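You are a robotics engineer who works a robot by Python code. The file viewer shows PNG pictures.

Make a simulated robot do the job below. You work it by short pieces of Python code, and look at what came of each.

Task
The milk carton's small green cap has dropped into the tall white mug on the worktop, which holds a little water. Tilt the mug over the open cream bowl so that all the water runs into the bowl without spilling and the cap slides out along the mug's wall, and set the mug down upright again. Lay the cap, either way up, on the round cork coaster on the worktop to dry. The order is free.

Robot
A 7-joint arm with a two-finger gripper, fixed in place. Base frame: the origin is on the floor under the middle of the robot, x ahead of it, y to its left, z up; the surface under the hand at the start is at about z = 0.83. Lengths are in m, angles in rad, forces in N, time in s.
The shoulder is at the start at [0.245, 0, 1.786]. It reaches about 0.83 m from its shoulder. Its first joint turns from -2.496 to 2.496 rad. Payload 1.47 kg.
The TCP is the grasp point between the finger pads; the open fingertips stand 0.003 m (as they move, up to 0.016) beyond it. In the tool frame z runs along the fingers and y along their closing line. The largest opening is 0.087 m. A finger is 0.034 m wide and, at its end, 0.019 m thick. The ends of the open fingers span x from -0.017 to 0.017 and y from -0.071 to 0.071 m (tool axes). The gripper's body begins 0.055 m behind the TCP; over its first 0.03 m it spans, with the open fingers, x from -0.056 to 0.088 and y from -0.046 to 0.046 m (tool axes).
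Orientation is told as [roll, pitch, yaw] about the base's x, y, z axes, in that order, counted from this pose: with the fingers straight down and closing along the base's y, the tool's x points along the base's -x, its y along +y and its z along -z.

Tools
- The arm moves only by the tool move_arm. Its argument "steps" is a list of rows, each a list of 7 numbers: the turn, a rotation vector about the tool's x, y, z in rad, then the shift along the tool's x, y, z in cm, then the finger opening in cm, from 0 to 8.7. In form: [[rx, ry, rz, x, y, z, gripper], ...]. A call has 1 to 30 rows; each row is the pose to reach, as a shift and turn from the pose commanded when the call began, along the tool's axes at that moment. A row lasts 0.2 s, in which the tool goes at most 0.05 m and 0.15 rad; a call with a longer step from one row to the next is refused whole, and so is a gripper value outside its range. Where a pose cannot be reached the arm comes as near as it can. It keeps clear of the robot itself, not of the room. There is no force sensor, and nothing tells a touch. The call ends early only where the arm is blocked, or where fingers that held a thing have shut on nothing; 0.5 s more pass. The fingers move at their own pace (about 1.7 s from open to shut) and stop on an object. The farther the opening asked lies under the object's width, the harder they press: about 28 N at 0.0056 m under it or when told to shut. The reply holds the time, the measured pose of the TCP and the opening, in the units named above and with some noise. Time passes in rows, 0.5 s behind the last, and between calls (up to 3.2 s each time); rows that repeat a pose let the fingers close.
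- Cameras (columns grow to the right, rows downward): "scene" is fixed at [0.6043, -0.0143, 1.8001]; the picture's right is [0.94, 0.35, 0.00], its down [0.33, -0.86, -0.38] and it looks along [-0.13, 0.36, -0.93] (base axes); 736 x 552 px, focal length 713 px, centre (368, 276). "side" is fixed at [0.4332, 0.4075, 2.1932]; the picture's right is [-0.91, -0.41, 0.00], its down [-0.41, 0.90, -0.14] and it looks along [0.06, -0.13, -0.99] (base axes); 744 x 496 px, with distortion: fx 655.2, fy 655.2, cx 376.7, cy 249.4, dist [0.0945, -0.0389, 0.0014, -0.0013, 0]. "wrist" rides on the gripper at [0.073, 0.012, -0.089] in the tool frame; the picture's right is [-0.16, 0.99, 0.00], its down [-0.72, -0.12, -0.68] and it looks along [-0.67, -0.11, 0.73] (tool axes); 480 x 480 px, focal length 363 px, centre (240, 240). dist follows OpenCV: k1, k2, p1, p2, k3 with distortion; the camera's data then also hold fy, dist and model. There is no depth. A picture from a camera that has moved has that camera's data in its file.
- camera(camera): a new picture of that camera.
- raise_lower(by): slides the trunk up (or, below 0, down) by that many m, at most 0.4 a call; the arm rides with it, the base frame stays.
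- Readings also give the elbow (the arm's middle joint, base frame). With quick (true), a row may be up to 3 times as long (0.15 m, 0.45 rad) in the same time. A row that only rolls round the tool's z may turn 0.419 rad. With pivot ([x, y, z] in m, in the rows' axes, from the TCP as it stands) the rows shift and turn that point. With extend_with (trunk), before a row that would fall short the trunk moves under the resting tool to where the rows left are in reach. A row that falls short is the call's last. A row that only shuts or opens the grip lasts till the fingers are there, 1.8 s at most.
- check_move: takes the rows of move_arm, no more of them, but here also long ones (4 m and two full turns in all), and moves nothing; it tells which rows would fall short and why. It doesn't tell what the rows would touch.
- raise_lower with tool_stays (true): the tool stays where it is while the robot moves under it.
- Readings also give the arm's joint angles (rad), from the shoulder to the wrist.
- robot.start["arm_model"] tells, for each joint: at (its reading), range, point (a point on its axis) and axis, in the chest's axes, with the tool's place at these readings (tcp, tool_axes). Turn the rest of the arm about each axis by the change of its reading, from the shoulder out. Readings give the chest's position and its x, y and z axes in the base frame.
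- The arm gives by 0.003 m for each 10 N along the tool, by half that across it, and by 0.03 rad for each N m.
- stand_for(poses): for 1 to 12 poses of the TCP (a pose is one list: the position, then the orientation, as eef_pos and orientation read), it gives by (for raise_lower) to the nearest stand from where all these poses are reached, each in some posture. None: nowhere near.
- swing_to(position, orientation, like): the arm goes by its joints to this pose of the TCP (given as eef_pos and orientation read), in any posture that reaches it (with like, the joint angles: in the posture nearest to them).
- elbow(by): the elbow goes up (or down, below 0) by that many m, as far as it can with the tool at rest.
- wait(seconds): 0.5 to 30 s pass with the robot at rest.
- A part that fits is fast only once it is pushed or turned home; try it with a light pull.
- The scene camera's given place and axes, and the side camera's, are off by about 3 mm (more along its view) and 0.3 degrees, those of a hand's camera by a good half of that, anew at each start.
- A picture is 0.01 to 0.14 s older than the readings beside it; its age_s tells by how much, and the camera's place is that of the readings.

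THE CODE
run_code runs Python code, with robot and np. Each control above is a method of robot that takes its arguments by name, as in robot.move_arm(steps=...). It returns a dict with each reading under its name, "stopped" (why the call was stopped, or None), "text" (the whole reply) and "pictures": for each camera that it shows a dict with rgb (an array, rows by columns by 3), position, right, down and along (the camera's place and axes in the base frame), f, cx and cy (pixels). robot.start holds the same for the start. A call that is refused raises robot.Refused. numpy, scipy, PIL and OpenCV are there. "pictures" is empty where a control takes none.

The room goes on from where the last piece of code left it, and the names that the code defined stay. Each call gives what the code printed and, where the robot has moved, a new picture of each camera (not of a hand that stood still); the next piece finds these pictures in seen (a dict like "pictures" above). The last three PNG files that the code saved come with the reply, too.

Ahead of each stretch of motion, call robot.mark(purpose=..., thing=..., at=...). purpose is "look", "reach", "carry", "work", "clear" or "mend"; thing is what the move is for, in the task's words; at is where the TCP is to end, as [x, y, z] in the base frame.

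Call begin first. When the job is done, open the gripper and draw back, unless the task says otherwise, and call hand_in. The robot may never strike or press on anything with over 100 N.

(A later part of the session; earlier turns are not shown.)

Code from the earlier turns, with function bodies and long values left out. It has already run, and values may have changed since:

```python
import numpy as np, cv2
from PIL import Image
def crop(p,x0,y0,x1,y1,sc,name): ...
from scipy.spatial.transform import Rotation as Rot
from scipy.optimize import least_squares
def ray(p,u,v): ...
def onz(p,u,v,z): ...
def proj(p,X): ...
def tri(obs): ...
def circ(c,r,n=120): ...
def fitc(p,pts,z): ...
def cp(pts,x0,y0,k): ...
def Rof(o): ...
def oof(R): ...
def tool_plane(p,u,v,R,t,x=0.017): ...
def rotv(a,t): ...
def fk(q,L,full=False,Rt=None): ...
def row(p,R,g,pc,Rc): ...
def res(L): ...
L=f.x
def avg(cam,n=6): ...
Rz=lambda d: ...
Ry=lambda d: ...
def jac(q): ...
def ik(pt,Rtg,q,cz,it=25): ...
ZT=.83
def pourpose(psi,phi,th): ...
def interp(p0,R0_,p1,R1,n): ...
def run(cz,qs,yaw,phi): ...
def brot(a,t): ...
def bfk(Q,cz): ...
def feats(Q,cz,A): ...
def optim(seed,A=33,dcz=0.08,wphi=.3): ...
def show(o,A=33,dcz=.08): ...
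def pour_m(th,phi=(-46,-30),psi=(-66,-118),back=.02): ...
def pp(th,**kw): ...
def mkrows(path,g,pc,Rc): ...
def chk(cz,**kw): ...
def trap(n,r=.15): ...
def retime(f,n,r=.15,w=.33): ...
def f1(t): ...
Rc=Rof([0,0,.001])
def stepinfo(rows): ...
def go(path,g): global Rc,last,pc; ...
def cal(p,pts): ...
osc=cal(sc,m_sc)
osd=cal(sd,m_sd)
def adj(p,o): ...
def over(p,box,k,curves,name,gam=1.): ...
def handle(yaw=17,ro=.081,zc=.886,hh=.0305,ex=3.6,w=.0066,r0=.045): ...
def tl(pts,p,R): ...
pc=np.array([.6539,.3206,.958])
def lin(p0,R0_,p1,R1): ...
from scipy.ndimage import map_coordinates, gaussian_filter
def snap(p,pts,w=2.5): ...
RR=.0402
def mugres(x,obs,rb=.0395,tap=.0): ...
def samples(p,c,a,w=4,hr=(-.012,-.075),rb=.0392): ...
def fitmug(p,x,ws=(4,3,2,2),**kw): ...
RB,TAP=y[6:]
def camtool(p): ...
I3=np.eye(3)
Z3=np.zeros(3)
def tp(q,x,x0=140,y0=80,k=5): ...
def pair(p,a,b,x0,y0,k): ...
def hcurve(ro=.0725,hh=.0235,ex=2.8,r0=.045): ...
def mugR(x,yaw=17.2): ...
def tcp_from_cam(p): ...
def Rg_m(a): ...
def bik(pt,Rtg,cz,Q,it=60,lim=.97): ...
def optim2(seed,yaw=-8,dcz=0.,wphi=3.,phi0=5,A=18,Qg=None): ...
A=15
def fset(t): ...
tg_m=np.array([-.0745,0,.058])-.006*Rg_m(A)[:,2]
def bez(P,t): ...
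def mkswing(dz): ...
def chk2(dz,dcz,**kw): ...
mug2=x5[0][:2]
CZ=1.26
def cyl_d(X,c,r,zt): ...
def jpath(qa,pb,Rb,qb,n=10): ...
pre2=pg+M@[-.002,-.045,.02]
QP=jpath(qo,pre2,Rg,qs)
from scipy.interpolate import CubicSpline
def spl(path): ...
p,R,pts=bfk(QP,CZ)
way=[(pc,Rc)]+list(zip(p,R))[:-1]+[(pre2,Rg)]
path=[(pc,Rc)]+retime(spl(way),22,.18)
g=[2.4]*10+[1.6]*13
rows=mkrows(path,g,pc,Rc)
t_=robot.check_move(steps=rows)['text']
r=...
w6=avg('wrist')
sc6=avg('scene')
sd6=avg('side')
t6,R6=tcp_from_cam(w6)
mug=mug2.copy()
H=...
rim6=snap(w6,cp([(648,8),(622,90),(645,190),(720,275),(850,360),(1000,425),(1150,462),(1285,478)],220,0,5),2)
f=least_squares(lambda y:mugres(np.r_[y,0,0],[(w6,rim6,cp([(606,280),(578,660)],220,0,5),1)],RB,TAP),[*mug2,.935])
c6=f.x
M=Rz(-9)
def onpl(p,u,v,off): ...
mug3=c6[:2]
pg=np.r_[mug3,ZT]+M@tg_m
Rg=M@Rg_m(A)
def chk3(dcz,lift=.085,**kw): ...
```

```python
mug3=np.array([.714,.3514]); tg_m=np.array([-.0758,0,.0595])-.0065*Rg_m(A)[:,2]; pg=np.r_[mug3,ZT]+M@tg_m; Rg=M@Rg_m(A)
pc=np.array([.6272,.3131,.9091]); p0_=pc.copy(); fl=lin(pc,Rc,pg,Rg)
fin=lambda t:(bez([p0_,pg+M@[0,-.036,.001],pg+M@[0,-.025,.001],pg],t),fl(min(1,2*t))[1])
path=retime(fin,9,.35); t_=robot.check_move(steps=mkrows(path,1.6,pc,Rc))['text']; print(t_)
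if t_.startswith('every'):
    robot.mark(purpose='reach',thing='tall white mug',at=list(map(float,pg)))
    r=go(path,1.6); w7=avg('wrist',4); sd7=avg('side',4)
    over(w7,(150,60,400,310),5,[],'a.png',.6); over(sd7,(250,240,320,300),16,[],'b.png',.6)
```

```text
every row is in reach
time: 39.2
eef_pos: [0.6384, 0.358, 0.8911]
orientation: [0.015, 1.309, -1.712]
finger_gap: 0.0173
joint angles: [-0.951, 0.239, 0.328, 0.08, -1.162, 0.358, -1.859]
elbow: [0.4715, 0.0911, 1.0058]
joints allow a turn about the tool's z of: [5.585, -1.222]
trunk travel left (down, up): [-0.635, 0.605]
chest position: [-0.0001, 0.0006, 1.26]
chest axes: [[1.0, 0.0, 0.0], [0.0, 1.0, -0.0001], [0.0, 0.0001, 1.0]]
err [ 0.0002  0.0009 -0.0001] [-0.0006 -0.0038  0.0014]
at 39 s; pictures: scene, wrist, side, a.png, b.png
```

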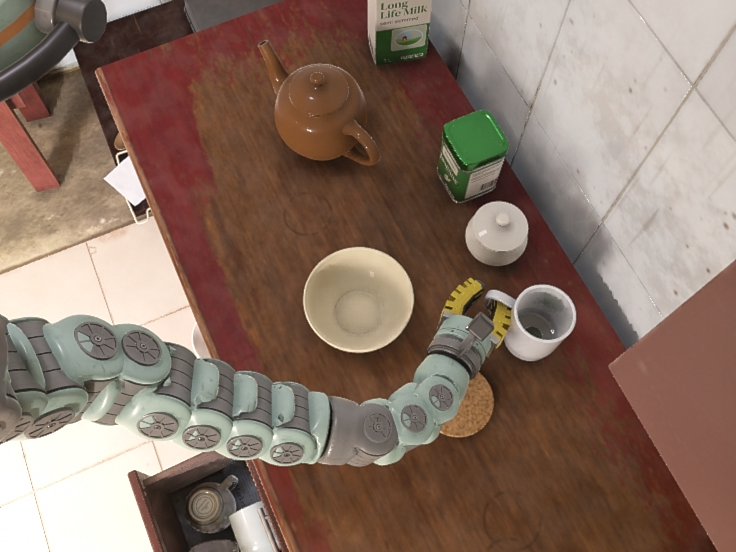

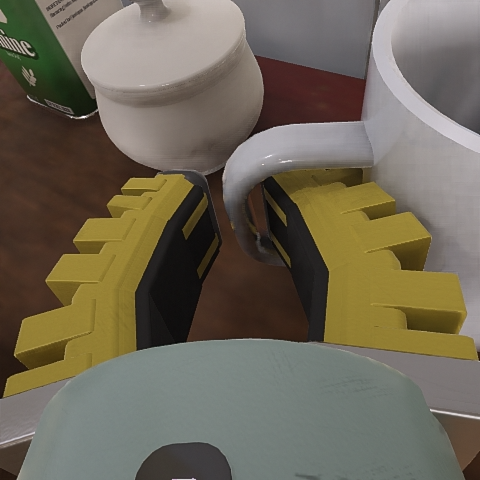

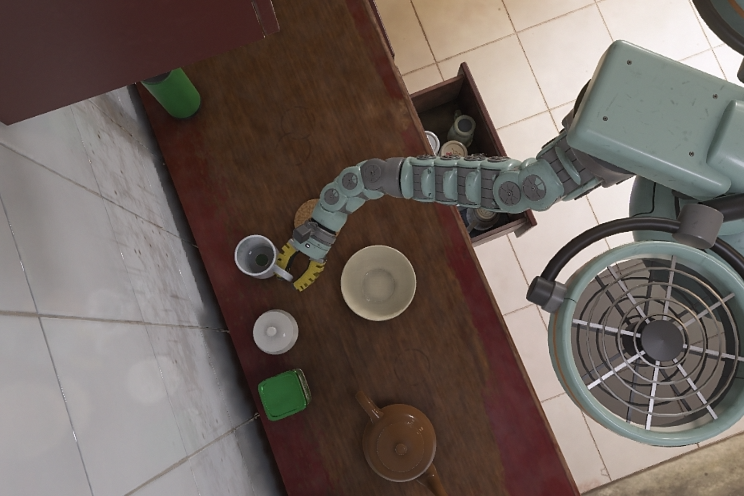

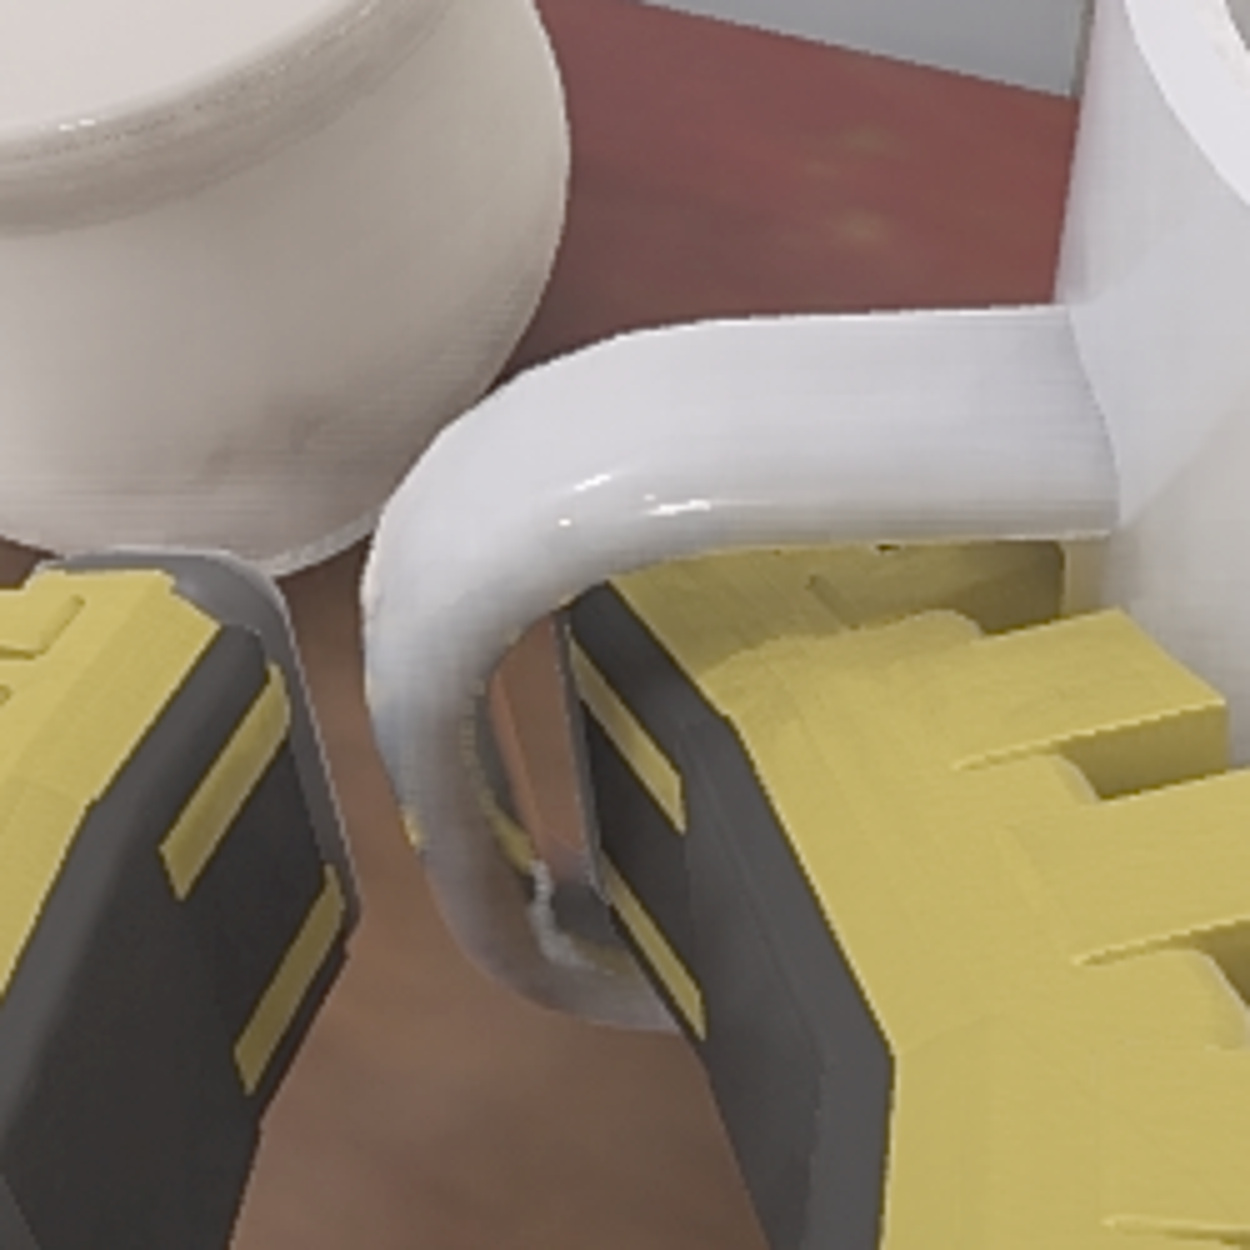

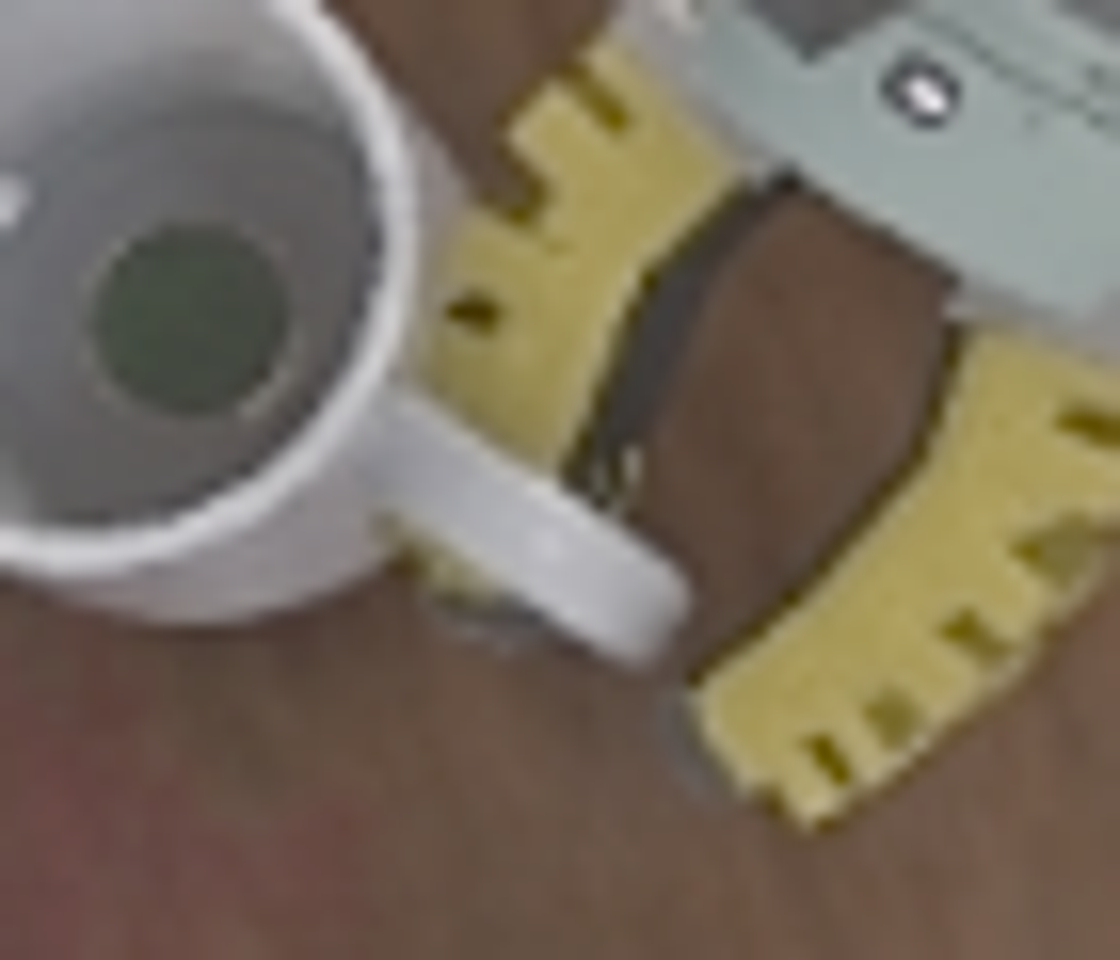

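```python
def rimfit(p,c,a=(0,0),free=False,ws=(4,2,2)):
    x=np.r_[c,a]
    for w in ws:
        ax=np.r_[x[3:],1.];ax/=np.linalg.norm(ax); e1=p['position']-x[:3]; e1-=ax*(e1@ax); D=np.linalg.norm(e1); e1/=D; e2=np.cross(ax,e1)
        vis=lambda U:U[(U>4).all(1)&(U<476).all(1)]
        t=np.radians(np.linspace(-150,150,150)); rim=snap(p,vis(proj(p,x[:3]+RR*(np.cos(t)[:,None]*e1+np.sin(t)[:,None]*e2))),w)
        al=np.arccos(.04/D); S=snap(p,vis(proj(p,x[:3]+.04*(np.cos(al)*e1-np.sin(al)*e2)+np.linspace(-.004,-.018,8)[:,None]*ax)),w)
        f=least_squares(lambda y:mugres(y if free else np.r_[y,x[3:]],[(p,rim,S,1)],RB,TAP),x if free else x[:3],loss='cauchy',f_scale=.2); x=f.x if free else np.r_[f.x,x[3:]]
    return x,np.median(np.abs(f.fun))
x7,e=rimfit(w7,c6); t7,R7=tcp_from_cam(w7); print(x7,e,rimfit(w7,c6,free=True)); print('tcp in mug',M.T@(t7-x7[:3]))
print('stripe front',pair(w7,(277,700),(332,892),150,60,5),'rear',pair(w7,(171,875),(240,1072),150,60,5))
# brightness profiles across the handle plane in the side view
sdA=adj(sd7,osd); im=sd7['rgb'].astype(float); Y=np.arange(-.012,.021,.001)
for X in[-.075,-.058,-.094]:
    U=proj(sdA,np.c_[np.full(len(Y),X),Y,np.full(len(Y),.9)]@M.T+np.r_[mug3,0]); print(X,[int(v) for v in map_coordinates(im[...,2],[U[:,1]-.5,U[:,0]-.5],order=3)])
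print([int(round(y*1000)) for y in Y])
```

```text
[0.714  0.3496 0.935  0.     0.    ] 0.022300821775532442 (array([0.713 , 0.3476, 0.9363, 0.0055, 0.0127]), np.float64(0.0240044832218074))
tcp in mug [-0.0766 -0.0025 -0.0442]
stripe front (array([ 0.0082, -0.0089,  0.0011]), array([-0.0928, -0.0218])) rear (array([ 0.0083, -0.0138, -0.0143]), array([0.0717, 0.0251]))
-0.075 [21, 21, 21, 19, 16, 20, 49, 95, 126, 129, 123, 121, 120, 119, 120, 121, 123, 124, 116, 94, 61, 33, 23, 24, 25, 24, 24, 24, 24, 24, 25, 25, 26]
-0.058 [7, 12, 13, 15, 27, 57, 111, 160, 171, 156, 147, 149, 151, 149, 146, 146, 147, 146, 142, 126, 98, 72, 54, 38, 26, 25, 32, 38, 38, 32, 28, 27, 26]
-0.094 [55, 51, 50, 53, 52, 49, 47, 44, 43, 43, 43, 43, 41, 41, 42, 43, 44, 44, 43, 47, 58, 66, 57, 39, 30, 33, 39, 42, 40, 35, 31, 30, 30]
[-12, -11, -10, -9, -8, -7, -6, -5, -4, -3, -2, -1, 0, 1, 2, 3, 4, 5, 6, 7, 8, 9, 10, 11, 12, 13, 14, 15, 16, 17, 18, 19, 20]
at 39 s; pictures: none, as the robot has not moved
```

```python
x6,_=rimfit(w6,c6)
def rel(p,c): q=dict(p); q['position']=p['position']-c; return q
for lab,(a_,b_) in {'rim-ref':(rel(w6,x6[:3]),rel(w7,x7[:3])),'reading-ref':(rel(w6,x7[:3]),rel(w7,x7[:3]))}.items():
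    for nm,q6,q7 in[('far top root',(604,372),(1068,308)),('near bottom root',(632,530),(1112,530)),('glint',(325,503),(685,507))]:
        X,e=tri([(a_,220+q6[0]/5,q6[1]/5),(b_,150+q7[0]/5,60+q7[1]/5)]); print(lab,nm,M.T@X,e)
print('yellow end',tool_plane(camtool(w7),150+165/5,60+572/5,I3,Z3,.017),tool_plane(camtool(w7),150+40/5,60+572/5,I3,Z3,.014))
print(fk(np.array(r['joint angles']),L)[0]+r['chest position'],t7)
ends=[(tl([[.017,-.035,z],[.017,.035,z]],t7,R7),c) for z,c in[(0,(255,0,0)),(-.0143,(0,255,0))]]
ribs=[tool_plane(camtool(w7),150+u/5,60+v/5,I3,Z3,.017) for u,v in[(958,766),(1078,962)]]+[tool_plane(camtool(w7),u,v,I3,Z3,.017) for u,v in[(130,179),(121,190)]]; print(ribs)
ends+=[(tl([q-[0,.002,0],q+[0,.002,0]],t7,R7),(0,0,255)) for q in ribs+[q*[1,-1,1] for q in ribs]]
over(sdA,(250,240,320,300),16,ends+[(np.array([[-.1,0,.9],[0,0,.9]])@M.T+np.r_[x7[:2],0],(255,0,255))],'b.png',.6)
```

```text
rim-ref far top root [-0.0397  0.0043 -0.0178] [array([ 0.1, -0.1]), array([-0.1,  0.1])]
rim-ref near bottom root [-0.0387 -0.0052 -0.0245] [array([ 0.3, -0.2]), array([-0.4,  0.2])]
rim-ref glint [-0.0608 -0.0059 -0.0177] [array([ 1. , -0.1]), array([-1.4,  0.1])]
reading-ref far top root [-0.042  -0.0025 -0.0117] [array([0., 0.]), array([ 0., -0.])]
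reading-ref near bottom root [-0.0407 -0.01   -0.0189] [array([ 0.3, -0.1]), array([-0.4,  0.2])]
reading-ref glint [-0.0613 -0.0111 -0.0122] [array([ 1.7, -0.2]), array([-2.4,  0.2])]
yellow end [ 0.017  -0.0138  0.0031] [ 0.014  -0.0237  0.0102]
[0.6388 0.3579 0.8926] [0.6379 0.3591 0.8908]
[array([ 0.017 ,  0.0272, -0.0234]), array([ 0.017 ,  0.0294, -0.0366]), array([ 0.017 , -0.0307,  0.0047]), array([ 0.017 , -0.0322, -0.0008])]
at 39 s; pictures: b.png
```

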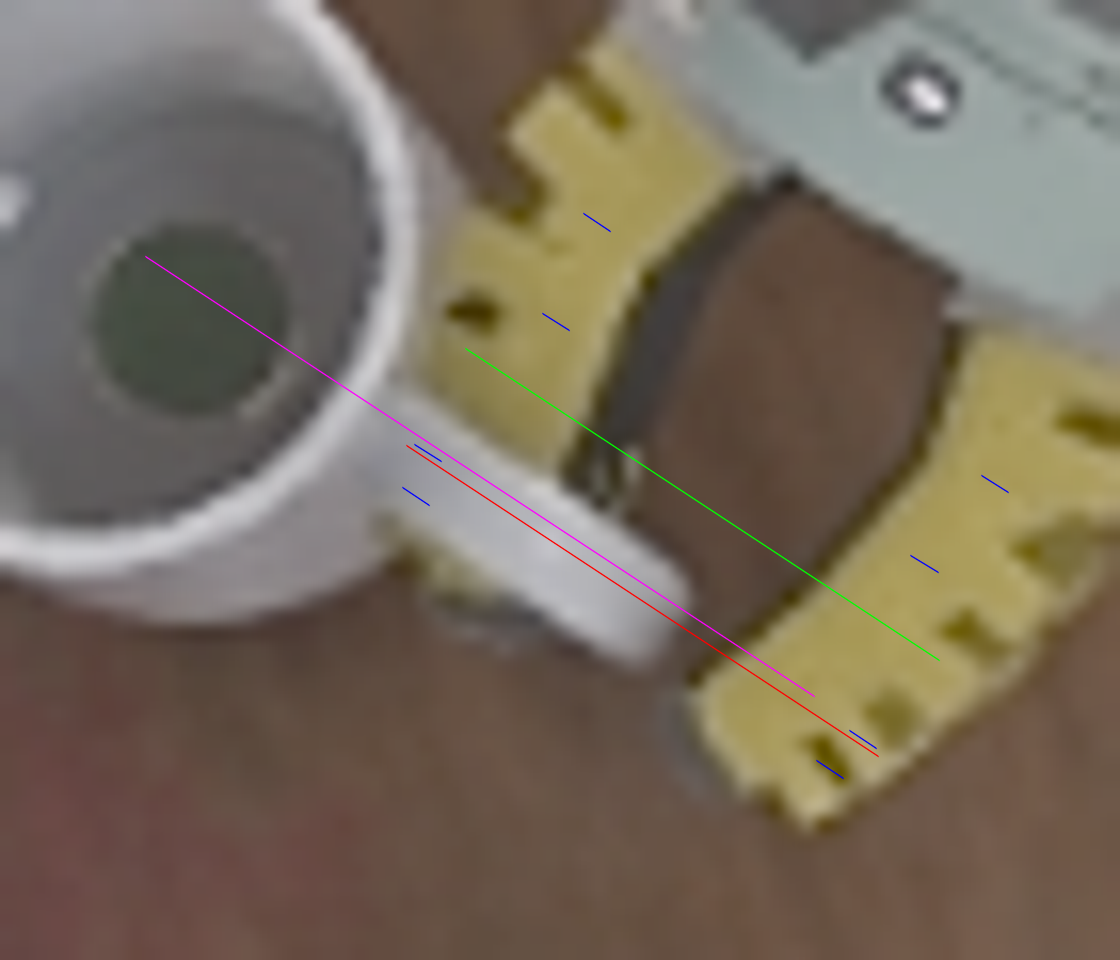

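```python
pg=pc+M@[0,-.003,0]
robot.mark(purpose='reach',thing='tall white mug',at=list(map(float,pg)))
r=go([(pg,Rg),(pg,Rg),(pg,Rg)],[1.6,1.6,0.]); w8=avg('wrist',4); sd8=avg('side',4)
x8,e=rimfit(w8,x7[:3],ws=(6,4,2,2)); t8,R8=tcp_from_cam(w8); print(x8,e,M.T@(t8-x8[:3]))
over(w8,(150,60,400,310),4,[],'a.png',.6); over(sd8,(250,240,320,300),14,[],'b.png',.6)
```

```text
time: 40.6
eef_pos: [0.6384, 0.3547, 0.8911]
orientation: [0.053, 1.306, -1.674]
finger_gap: 0.0
joint angles: [-0.949, 0.232, 0.332, 0.087, -1.157, 0.358, -1.854]
elbow: [0.4673, 0.092, 1.0037]
joints allow a turn about the tool's z of: [5.585, -1.222]
trunk travel left (down, up): [-0.635, 0.605]
chest position: [0.0002, 0.0007, 1.26]
chest axes: [[1.0, 0.0, 0.0005], [0.0, 1.0, 0.0002], [-0.0005, -0.0002, 1.0]]
err [ 0.0007  0.0006 -0.0001] [-0.0048 -0.0133  0.0027]
[0.7131 0.3492 0.9354 0.     0.    ] 0.02003861589046363 [-0.0749 -0.0055 -0.0434]
at 41 s; pictures: scene, wrist, side, a.png, b.png
```

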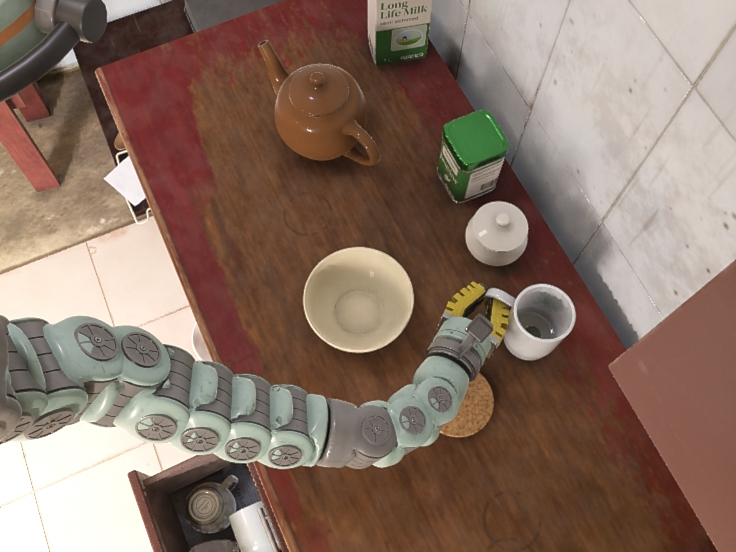

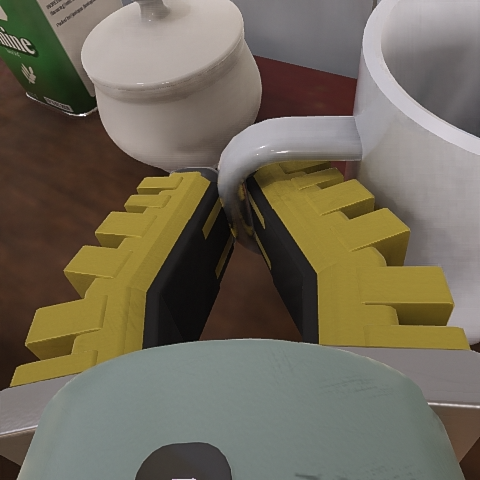

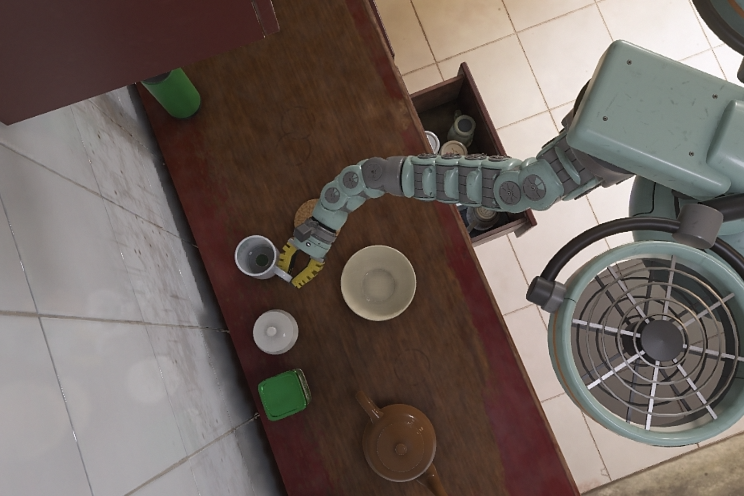

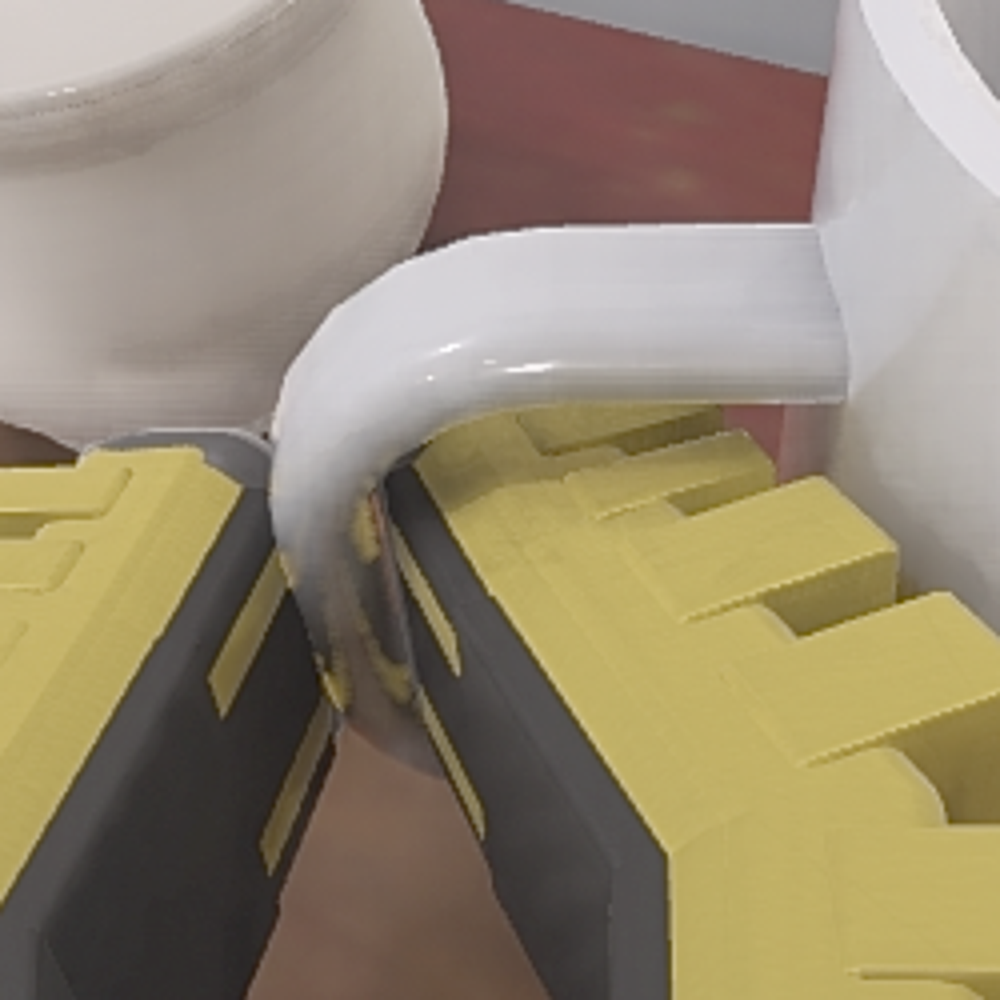

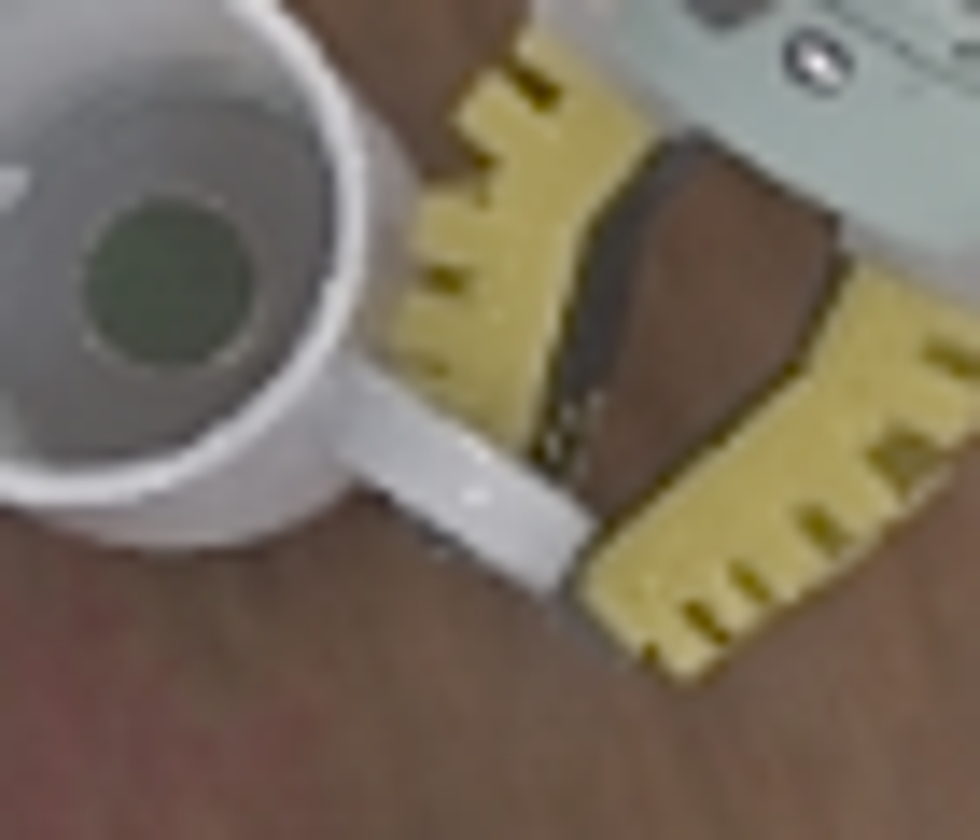

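```python
sd8=avg('side',10); sdB=adj(sd8,osd); Y=np.arange(-.008,.021,.001)
print('      ',' '.join('%3d'%round(y*1000) for y in Y))
for nm,p_,Xs in[('open',sdA,[-.045,-.072,-.058,-.094]),('shut',sdB,[-.045,-.072,-.063,-.088])]:
    for X in Xs:
        U=proj(p_,np.c_[np.full(len(Y),X),Y,np.full(len(Y),.9)]@M.T+np.r_[mug3,0])
        for ch in([2,1] if X<-.08 else [2]): print(nm,'%3d'%(X*1000),' '.join('%3d'%v for v in map_coordinates(p_['rgb'][...,ch].astype(float),[U[:,1]-.5,U[:,0]-.5],order=3)))
print('stripe front',pair(w8,(283,562),(328,712),150,60,4),'rear',pair(w8,(215,700),(265,860),150,60,4))
ims=[cv2.resize(np.clip(p_['rgb'][262:296,270:315].astype(float)*2.2,0,255).astype(np.uint8),None,fx=16,fy=16,interpolation=cv2.INTER_CUBIC) for p_ in(sdA,sdB)]; Image.fromarray(np.hstack(ims)).save('a.png')
sc8=avg('scene',6); crop(sc8,440,270,530,340,12,'b.png')
```

```text
-8  -7  -6  -5  -4  -3  -2  -1   0   1   2   3   4   5   6   7   8   9  10  11  12  13  14  15  16  17  18  19  20
open -45  29  38  68 108 130 129 122 121 122 121 120 118 115 112 107  94  72  54  47  52  61  65  62  55  46  34  26  21  18
open -72  17  25  56 101 131 135 132 134 136 136 137 140 144 147 143 117  68  27  16  21  25  26  26  25  24  25  25  26  26
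open -58  27  57 111 160 171 156 147 149 151 149 146 146 147 146 142 126  98  72  54  38  26  25  32  38  38  32  28  27  26
open -94  52  49  47  44  43  43  43  43  41  41  42  43  44  44  43  47  58  66  57  39  30  33  39  42  40  35  31  30  30
open -94 108 107 107 105 105 106 105 105 104 104 104 106 107 107 106 107 113 112  93  64  44  41  44  47  46  42  39  40  40
shut -45  28  35  44  59  84 109 120 118 118 120 121 122 121 121 121 121 118 104  87  81  83  83  82  79  69  58  48  38  29
shut -72  26  21  18  27  61 113 146 150 145 142 142 142 143 145 146 145 135 107  65  31  19  24  28  28  28  28  27  26  27
shut -63  54  51  49  53  75 115 147 155 153 160 175 186 179 160 148 153 149 107  51  29  40  46  36  27  26  26  26  26  26
shut -88  42  43  45  44  42  40  39  40  42  40  37  39  45  56  65  61  44  30  30  36  38  36  33  31  30  30  31  31  31
shut -88 103 104 106 107 105 103 101 103 104 102  98  99 104 111 113  99  70  46  39  42  43  42  41  40  40  40  41  41  41
stripe front (array([ 0.008 , -0.0041,  0.0001]), array([-0.6772, -0.1224])) rear (array([ 0.0083, -0.0081, -0.0153]), array([-0.0548, -0.0152]))
at 41 s; pictures: a.png, b.png
```

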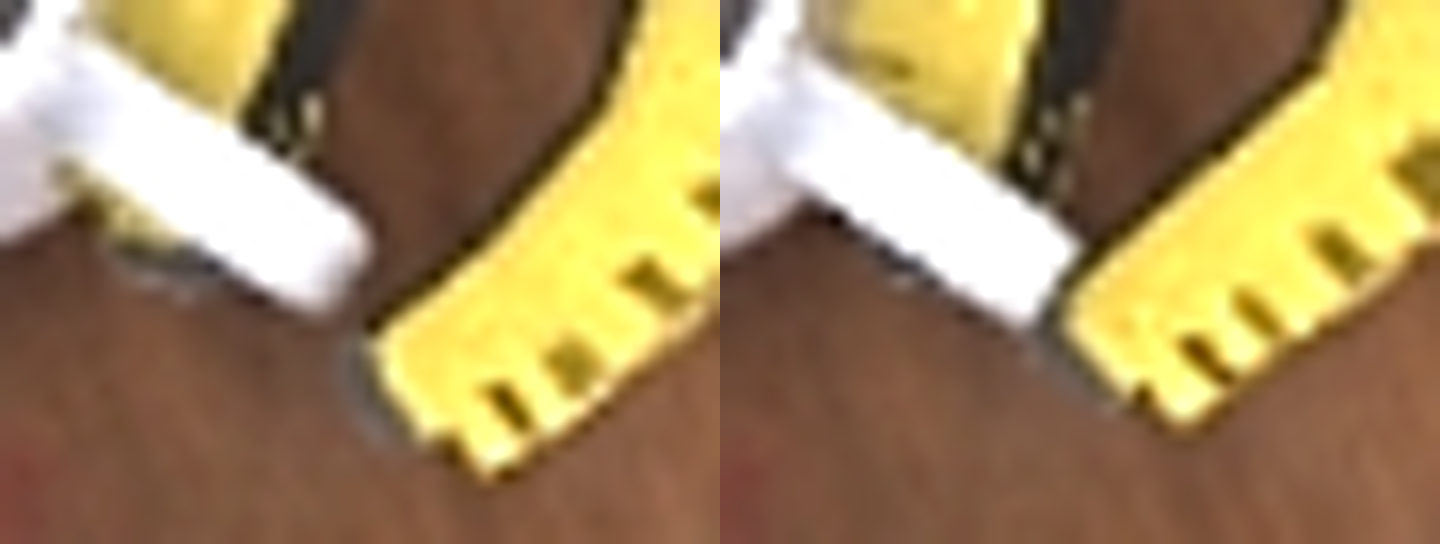

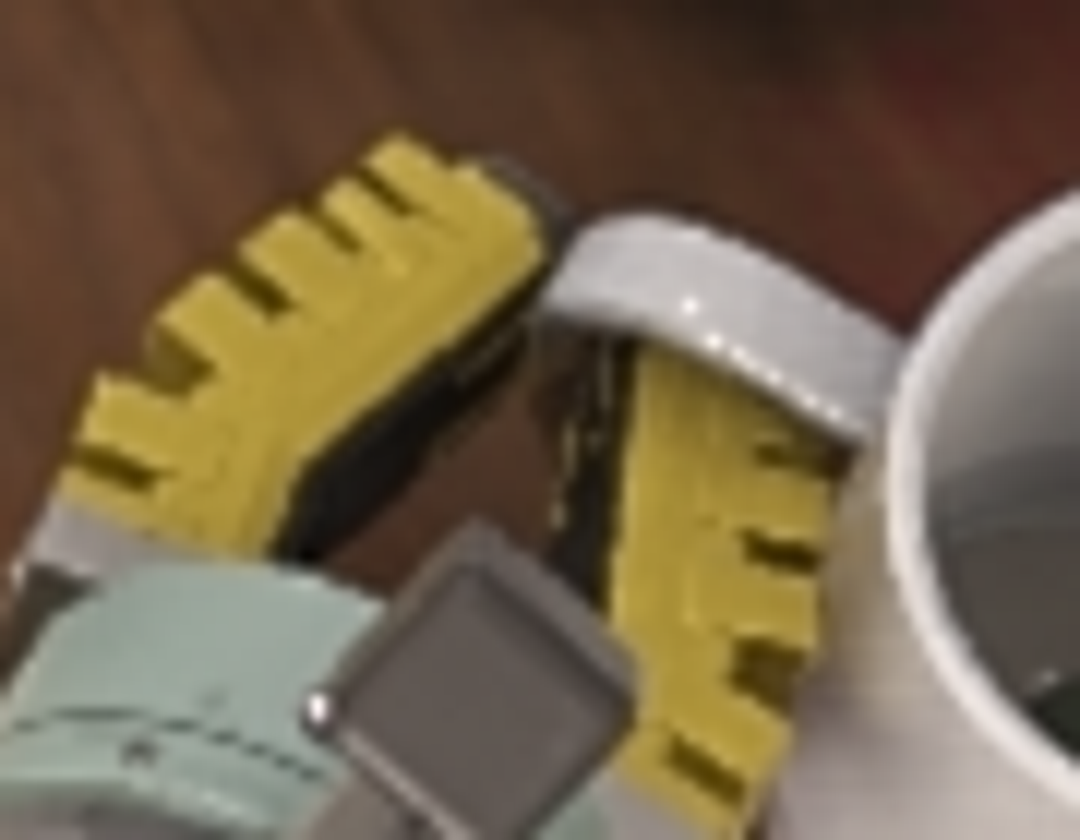

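```python
pgrip=pc.copy(); Rgrip=Rc.copy()
robot.mark(purpose='carry',thing='tall white mug',at=list(map(float,pp(30,phi=(3,5),psi=(-15,-50))[0])))
r=robot.raise_lower(by=.022); pc=pc+[0,0,.022]; print(r['text'])
w9=avg('wrist',3); over(w9,(150,0,480,330),3,[],'a.png',.6)
```

```text
time: 41.6
eef_pos: [0.6365, 0.3531, 0.9112]
orientation: [-0.032, 1.305, -1.758]
finger_gap: 0.0
joint angles: [-0.944, 0.232, 0.328, 0.086, -1.161, 0.36, -1.838]
elbow: [0.4657, 0.0919, 1.0284]
trunk travel left (down, up): [-0.657, 0.583]
chest position: [-0.0003, -0.0009, 1.2807]
chest axes: [[1.0, 0.0, -0.0006], [0.0, 1.0, -0.0003], [0.0006, 0.0003, 1.0]]
at 42 s; pictures: scene, wrist, side, a.png
```

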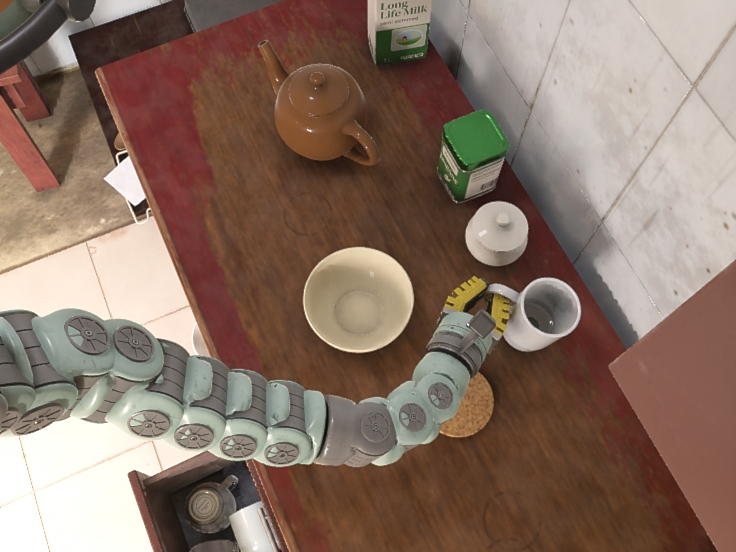

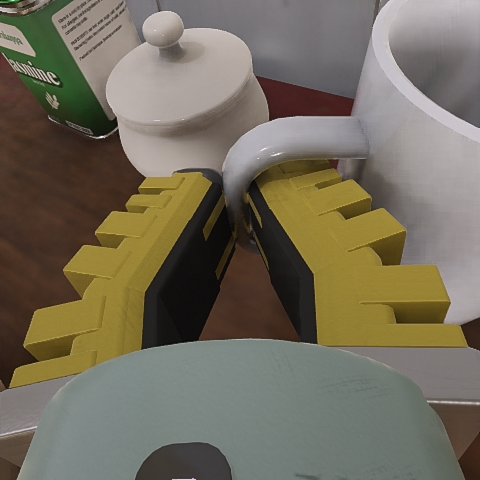

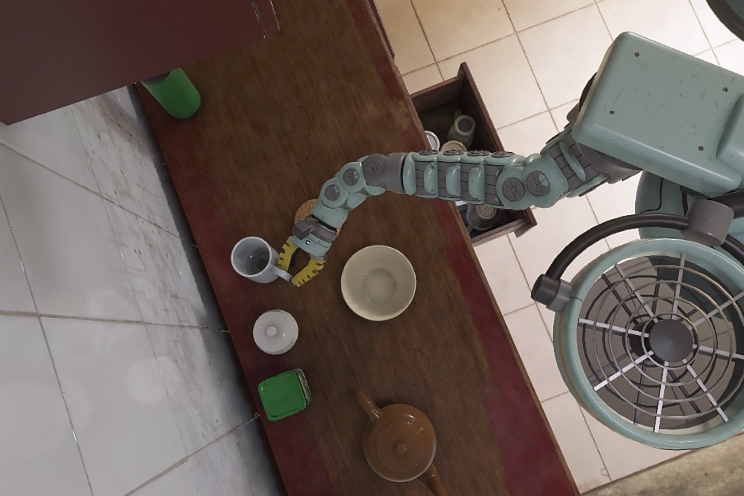

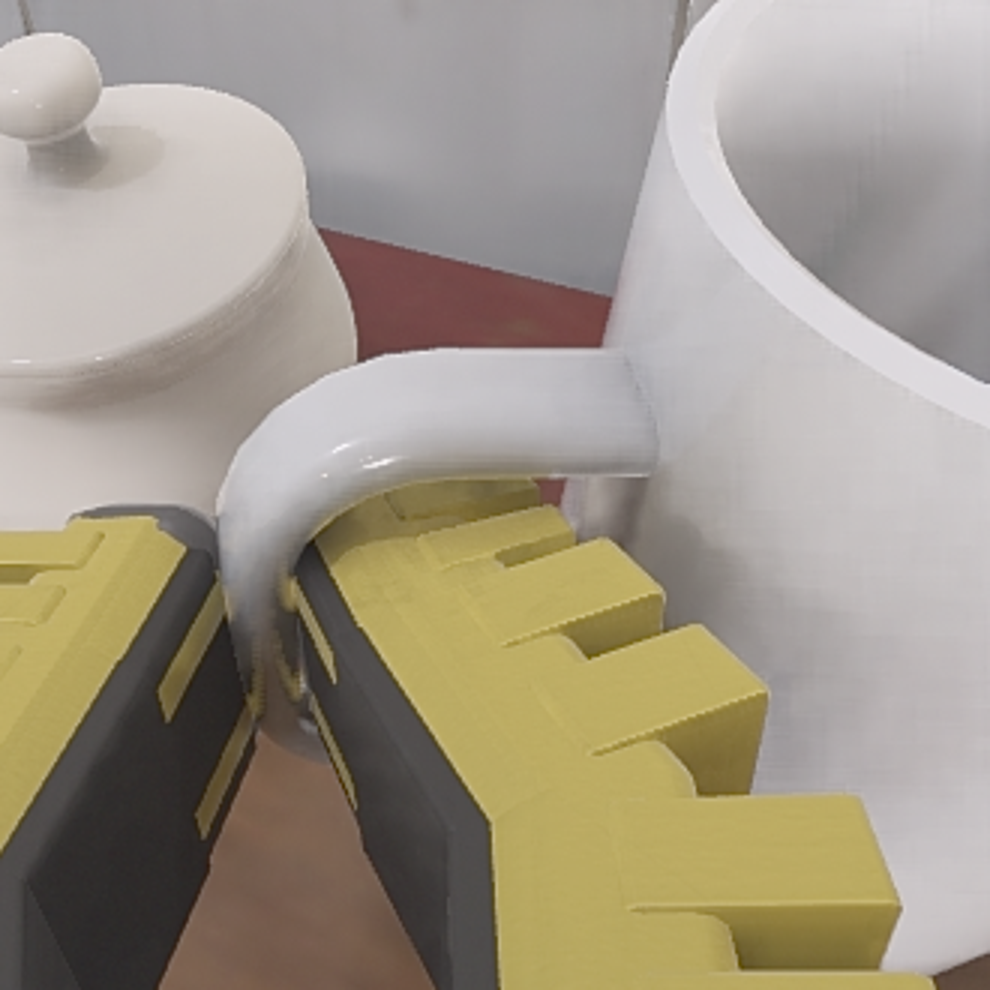

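```python
def fitw(p,x0,rim0=None,S0=None):
    x=np.array(x0,float)
    if rim0 is not None:
        x=least_squares(lambda y:np.r_[mugres(y,[(p,rim0,S0,1)],RB,TAP),3*(y[3:]-x[3:])],x).x
    return rimfit(p,x[:3],x[3:],free=True,ws=(3,2,2,2))
x9,e=fitw(w9,[.716,.35,.95,.1,0],cp([(712,8),(668,100),(690,200),(770,300),(880,378),(980,424)],150,0,3),cp([(650,165),(607,330)],150,0,3))
t9,R9=tcp_from_cam(w9); a=np.r_[x9[3:],1];a/=np.linalg.norm(a); t=np.arccos(a[2])
print(x9,e,'axis in M',M.T@a,'tilt',np.degrees(t),'lowest',x9[2]-.105*np.cos(t)-.034*np.sin(t))
sd9=avg('side',6); sc9=avg('scene',6); print(robot.camera(camera='wrist').keys())
def mugcurves(c,a):
    e1=np.cross(a,[0.3,1,0]);e1/=np.linalg.norm(e1);e2=np.cross(a,e1);t=np.linspace(0,2*np.pi,90)[:,None]; C=np.cos(t)*e1+np.sin(t)*e2
    return [(c+.0402*C,(0,200,0)),(c-.097*a+.0385*C,(255,0,0))]
over(adj(sd9,osd),(222,225,322,300),11,mugcurves(x9[:3],a),'a.png',.6); over(adj(sc9,osc),(440,265,590,360),8,mugcurves(x9[:3],a),'b.png')
```

```text
[ 0.7166  0.3554  0.9461  0.1308 -0.0173] 0.019845675536908636 axis in M [0.1307 0.0034 0.9914] tilt 7.5137969955281845 lowest 0.8375949106802892
dict_keys(['stopped', 'text', 'taken', 'pictures'])
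at 42 s; pictures: a.png, b.png
```

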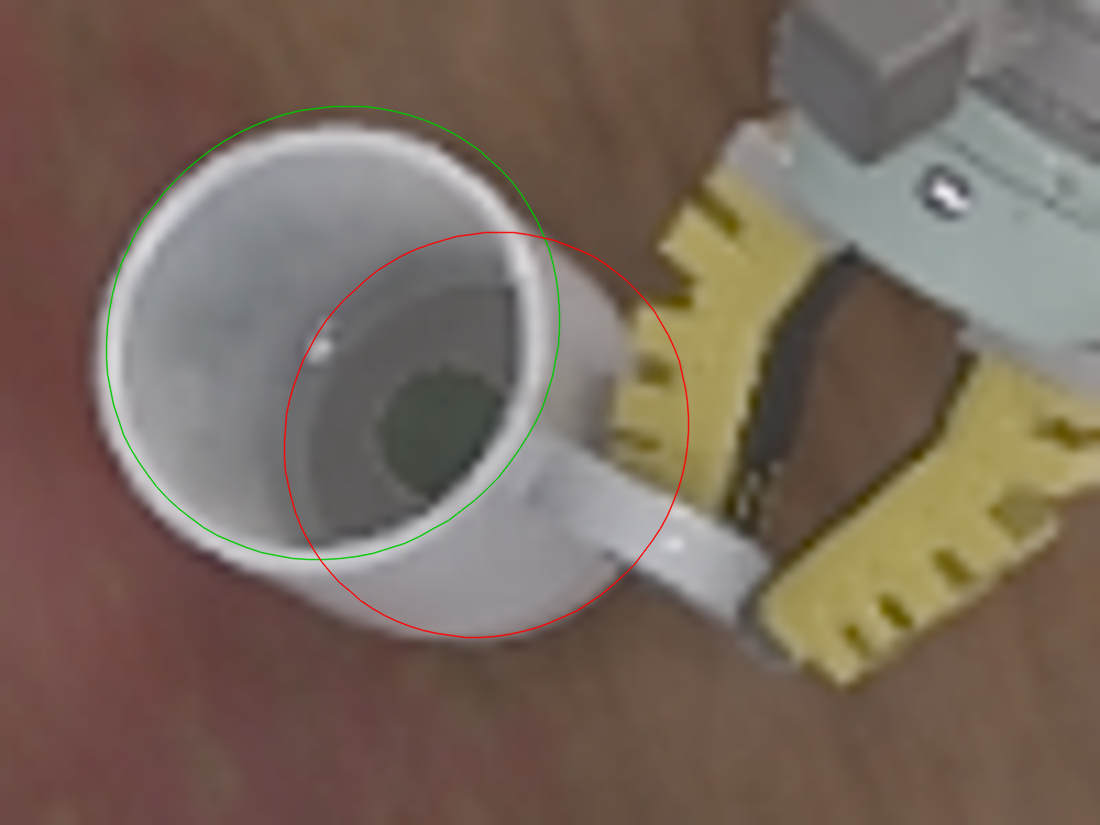

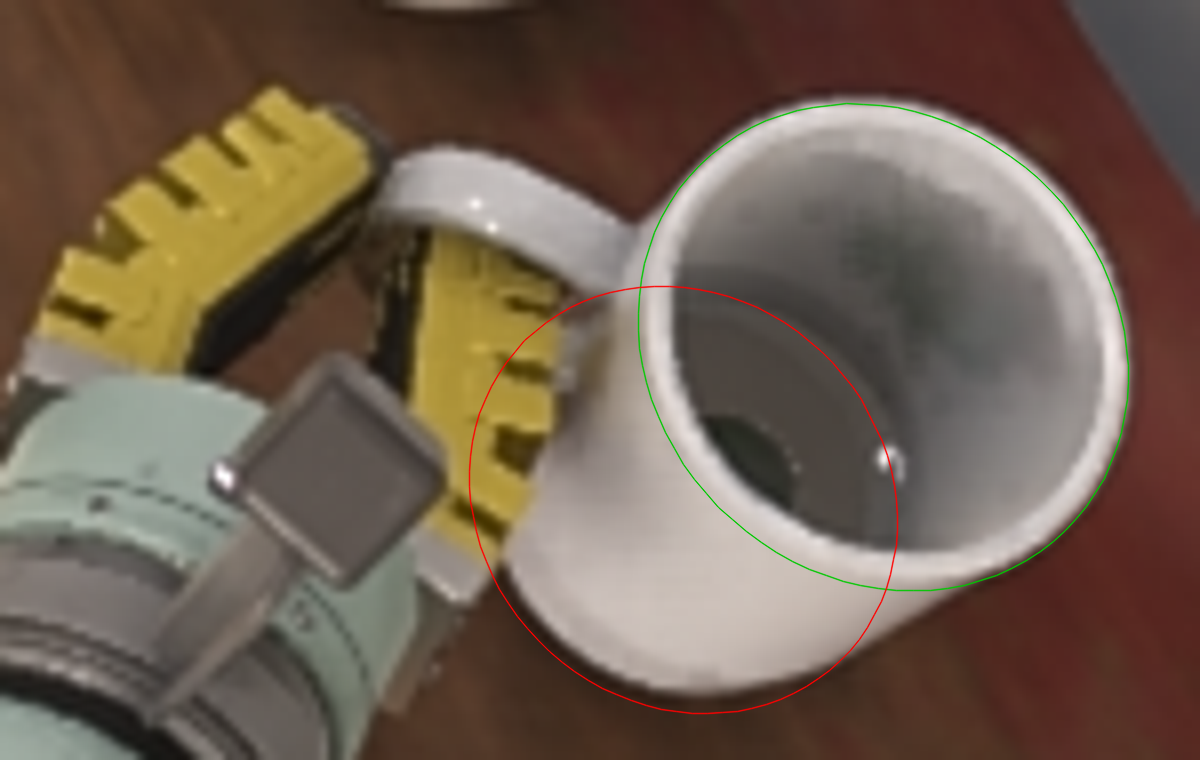

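```python
r=robot.raise_lower(by=.078); pc=pc+[0,0,.078]; print(r['text'])
def inhand(p,x):
    t_,R_=tcp_from_cam(p); a=np.r_[x[3:],1];a/=np.linalg.norm(a); return R_.T@(x[:3]-t_),R_.T@a
wA=avg('wrist',3); xA,e=fitw(wA,x9+np.r_[wA['position']-w9['position'],0,0]); print(xA,e); print(inhand(w9,x9)); print(inhand(wA,xA)); print(inhand(w8,x8))
```

```text
time: 43.0
eef_pos: [0.6376, 0.3536, 0.9894]
orientation: [-0.008, 1.313, -1.735]
finger_gap: 0.0
joint angles: [-0.93, 0.234, 0.319, 0.086, -1.162, 0.36, -1.857]
elbow: [0.4658, 0.0906, 1.1056]
trunk travel left (down, up): [-0.735, 0.505]
chest position: [0.0, -0.0008, 1.3609]
chest axes: [[1.0, 0.0, -0.0008], [0.0, 1.0, -0.0004], [0.0008, 0.0004, 1.0]]
[ 0.7164  0.3542  1.023   0.125  -0.0216] 0.025453075509447587
(array([0.0367, 0.0794, 0.0031]), array([ 0.9592,  0.1236, -0.2544]))
(array([0.0364, 0.0796, 0.0031]), array([ 0.9587,  0.125 , -0.2555]))
(array([ 0.0422,  0.0755, -0.0058]), array([ 0.9654,  0.0144, -0.2604]))
at 43 s; pictures: scene, wrist, side
```

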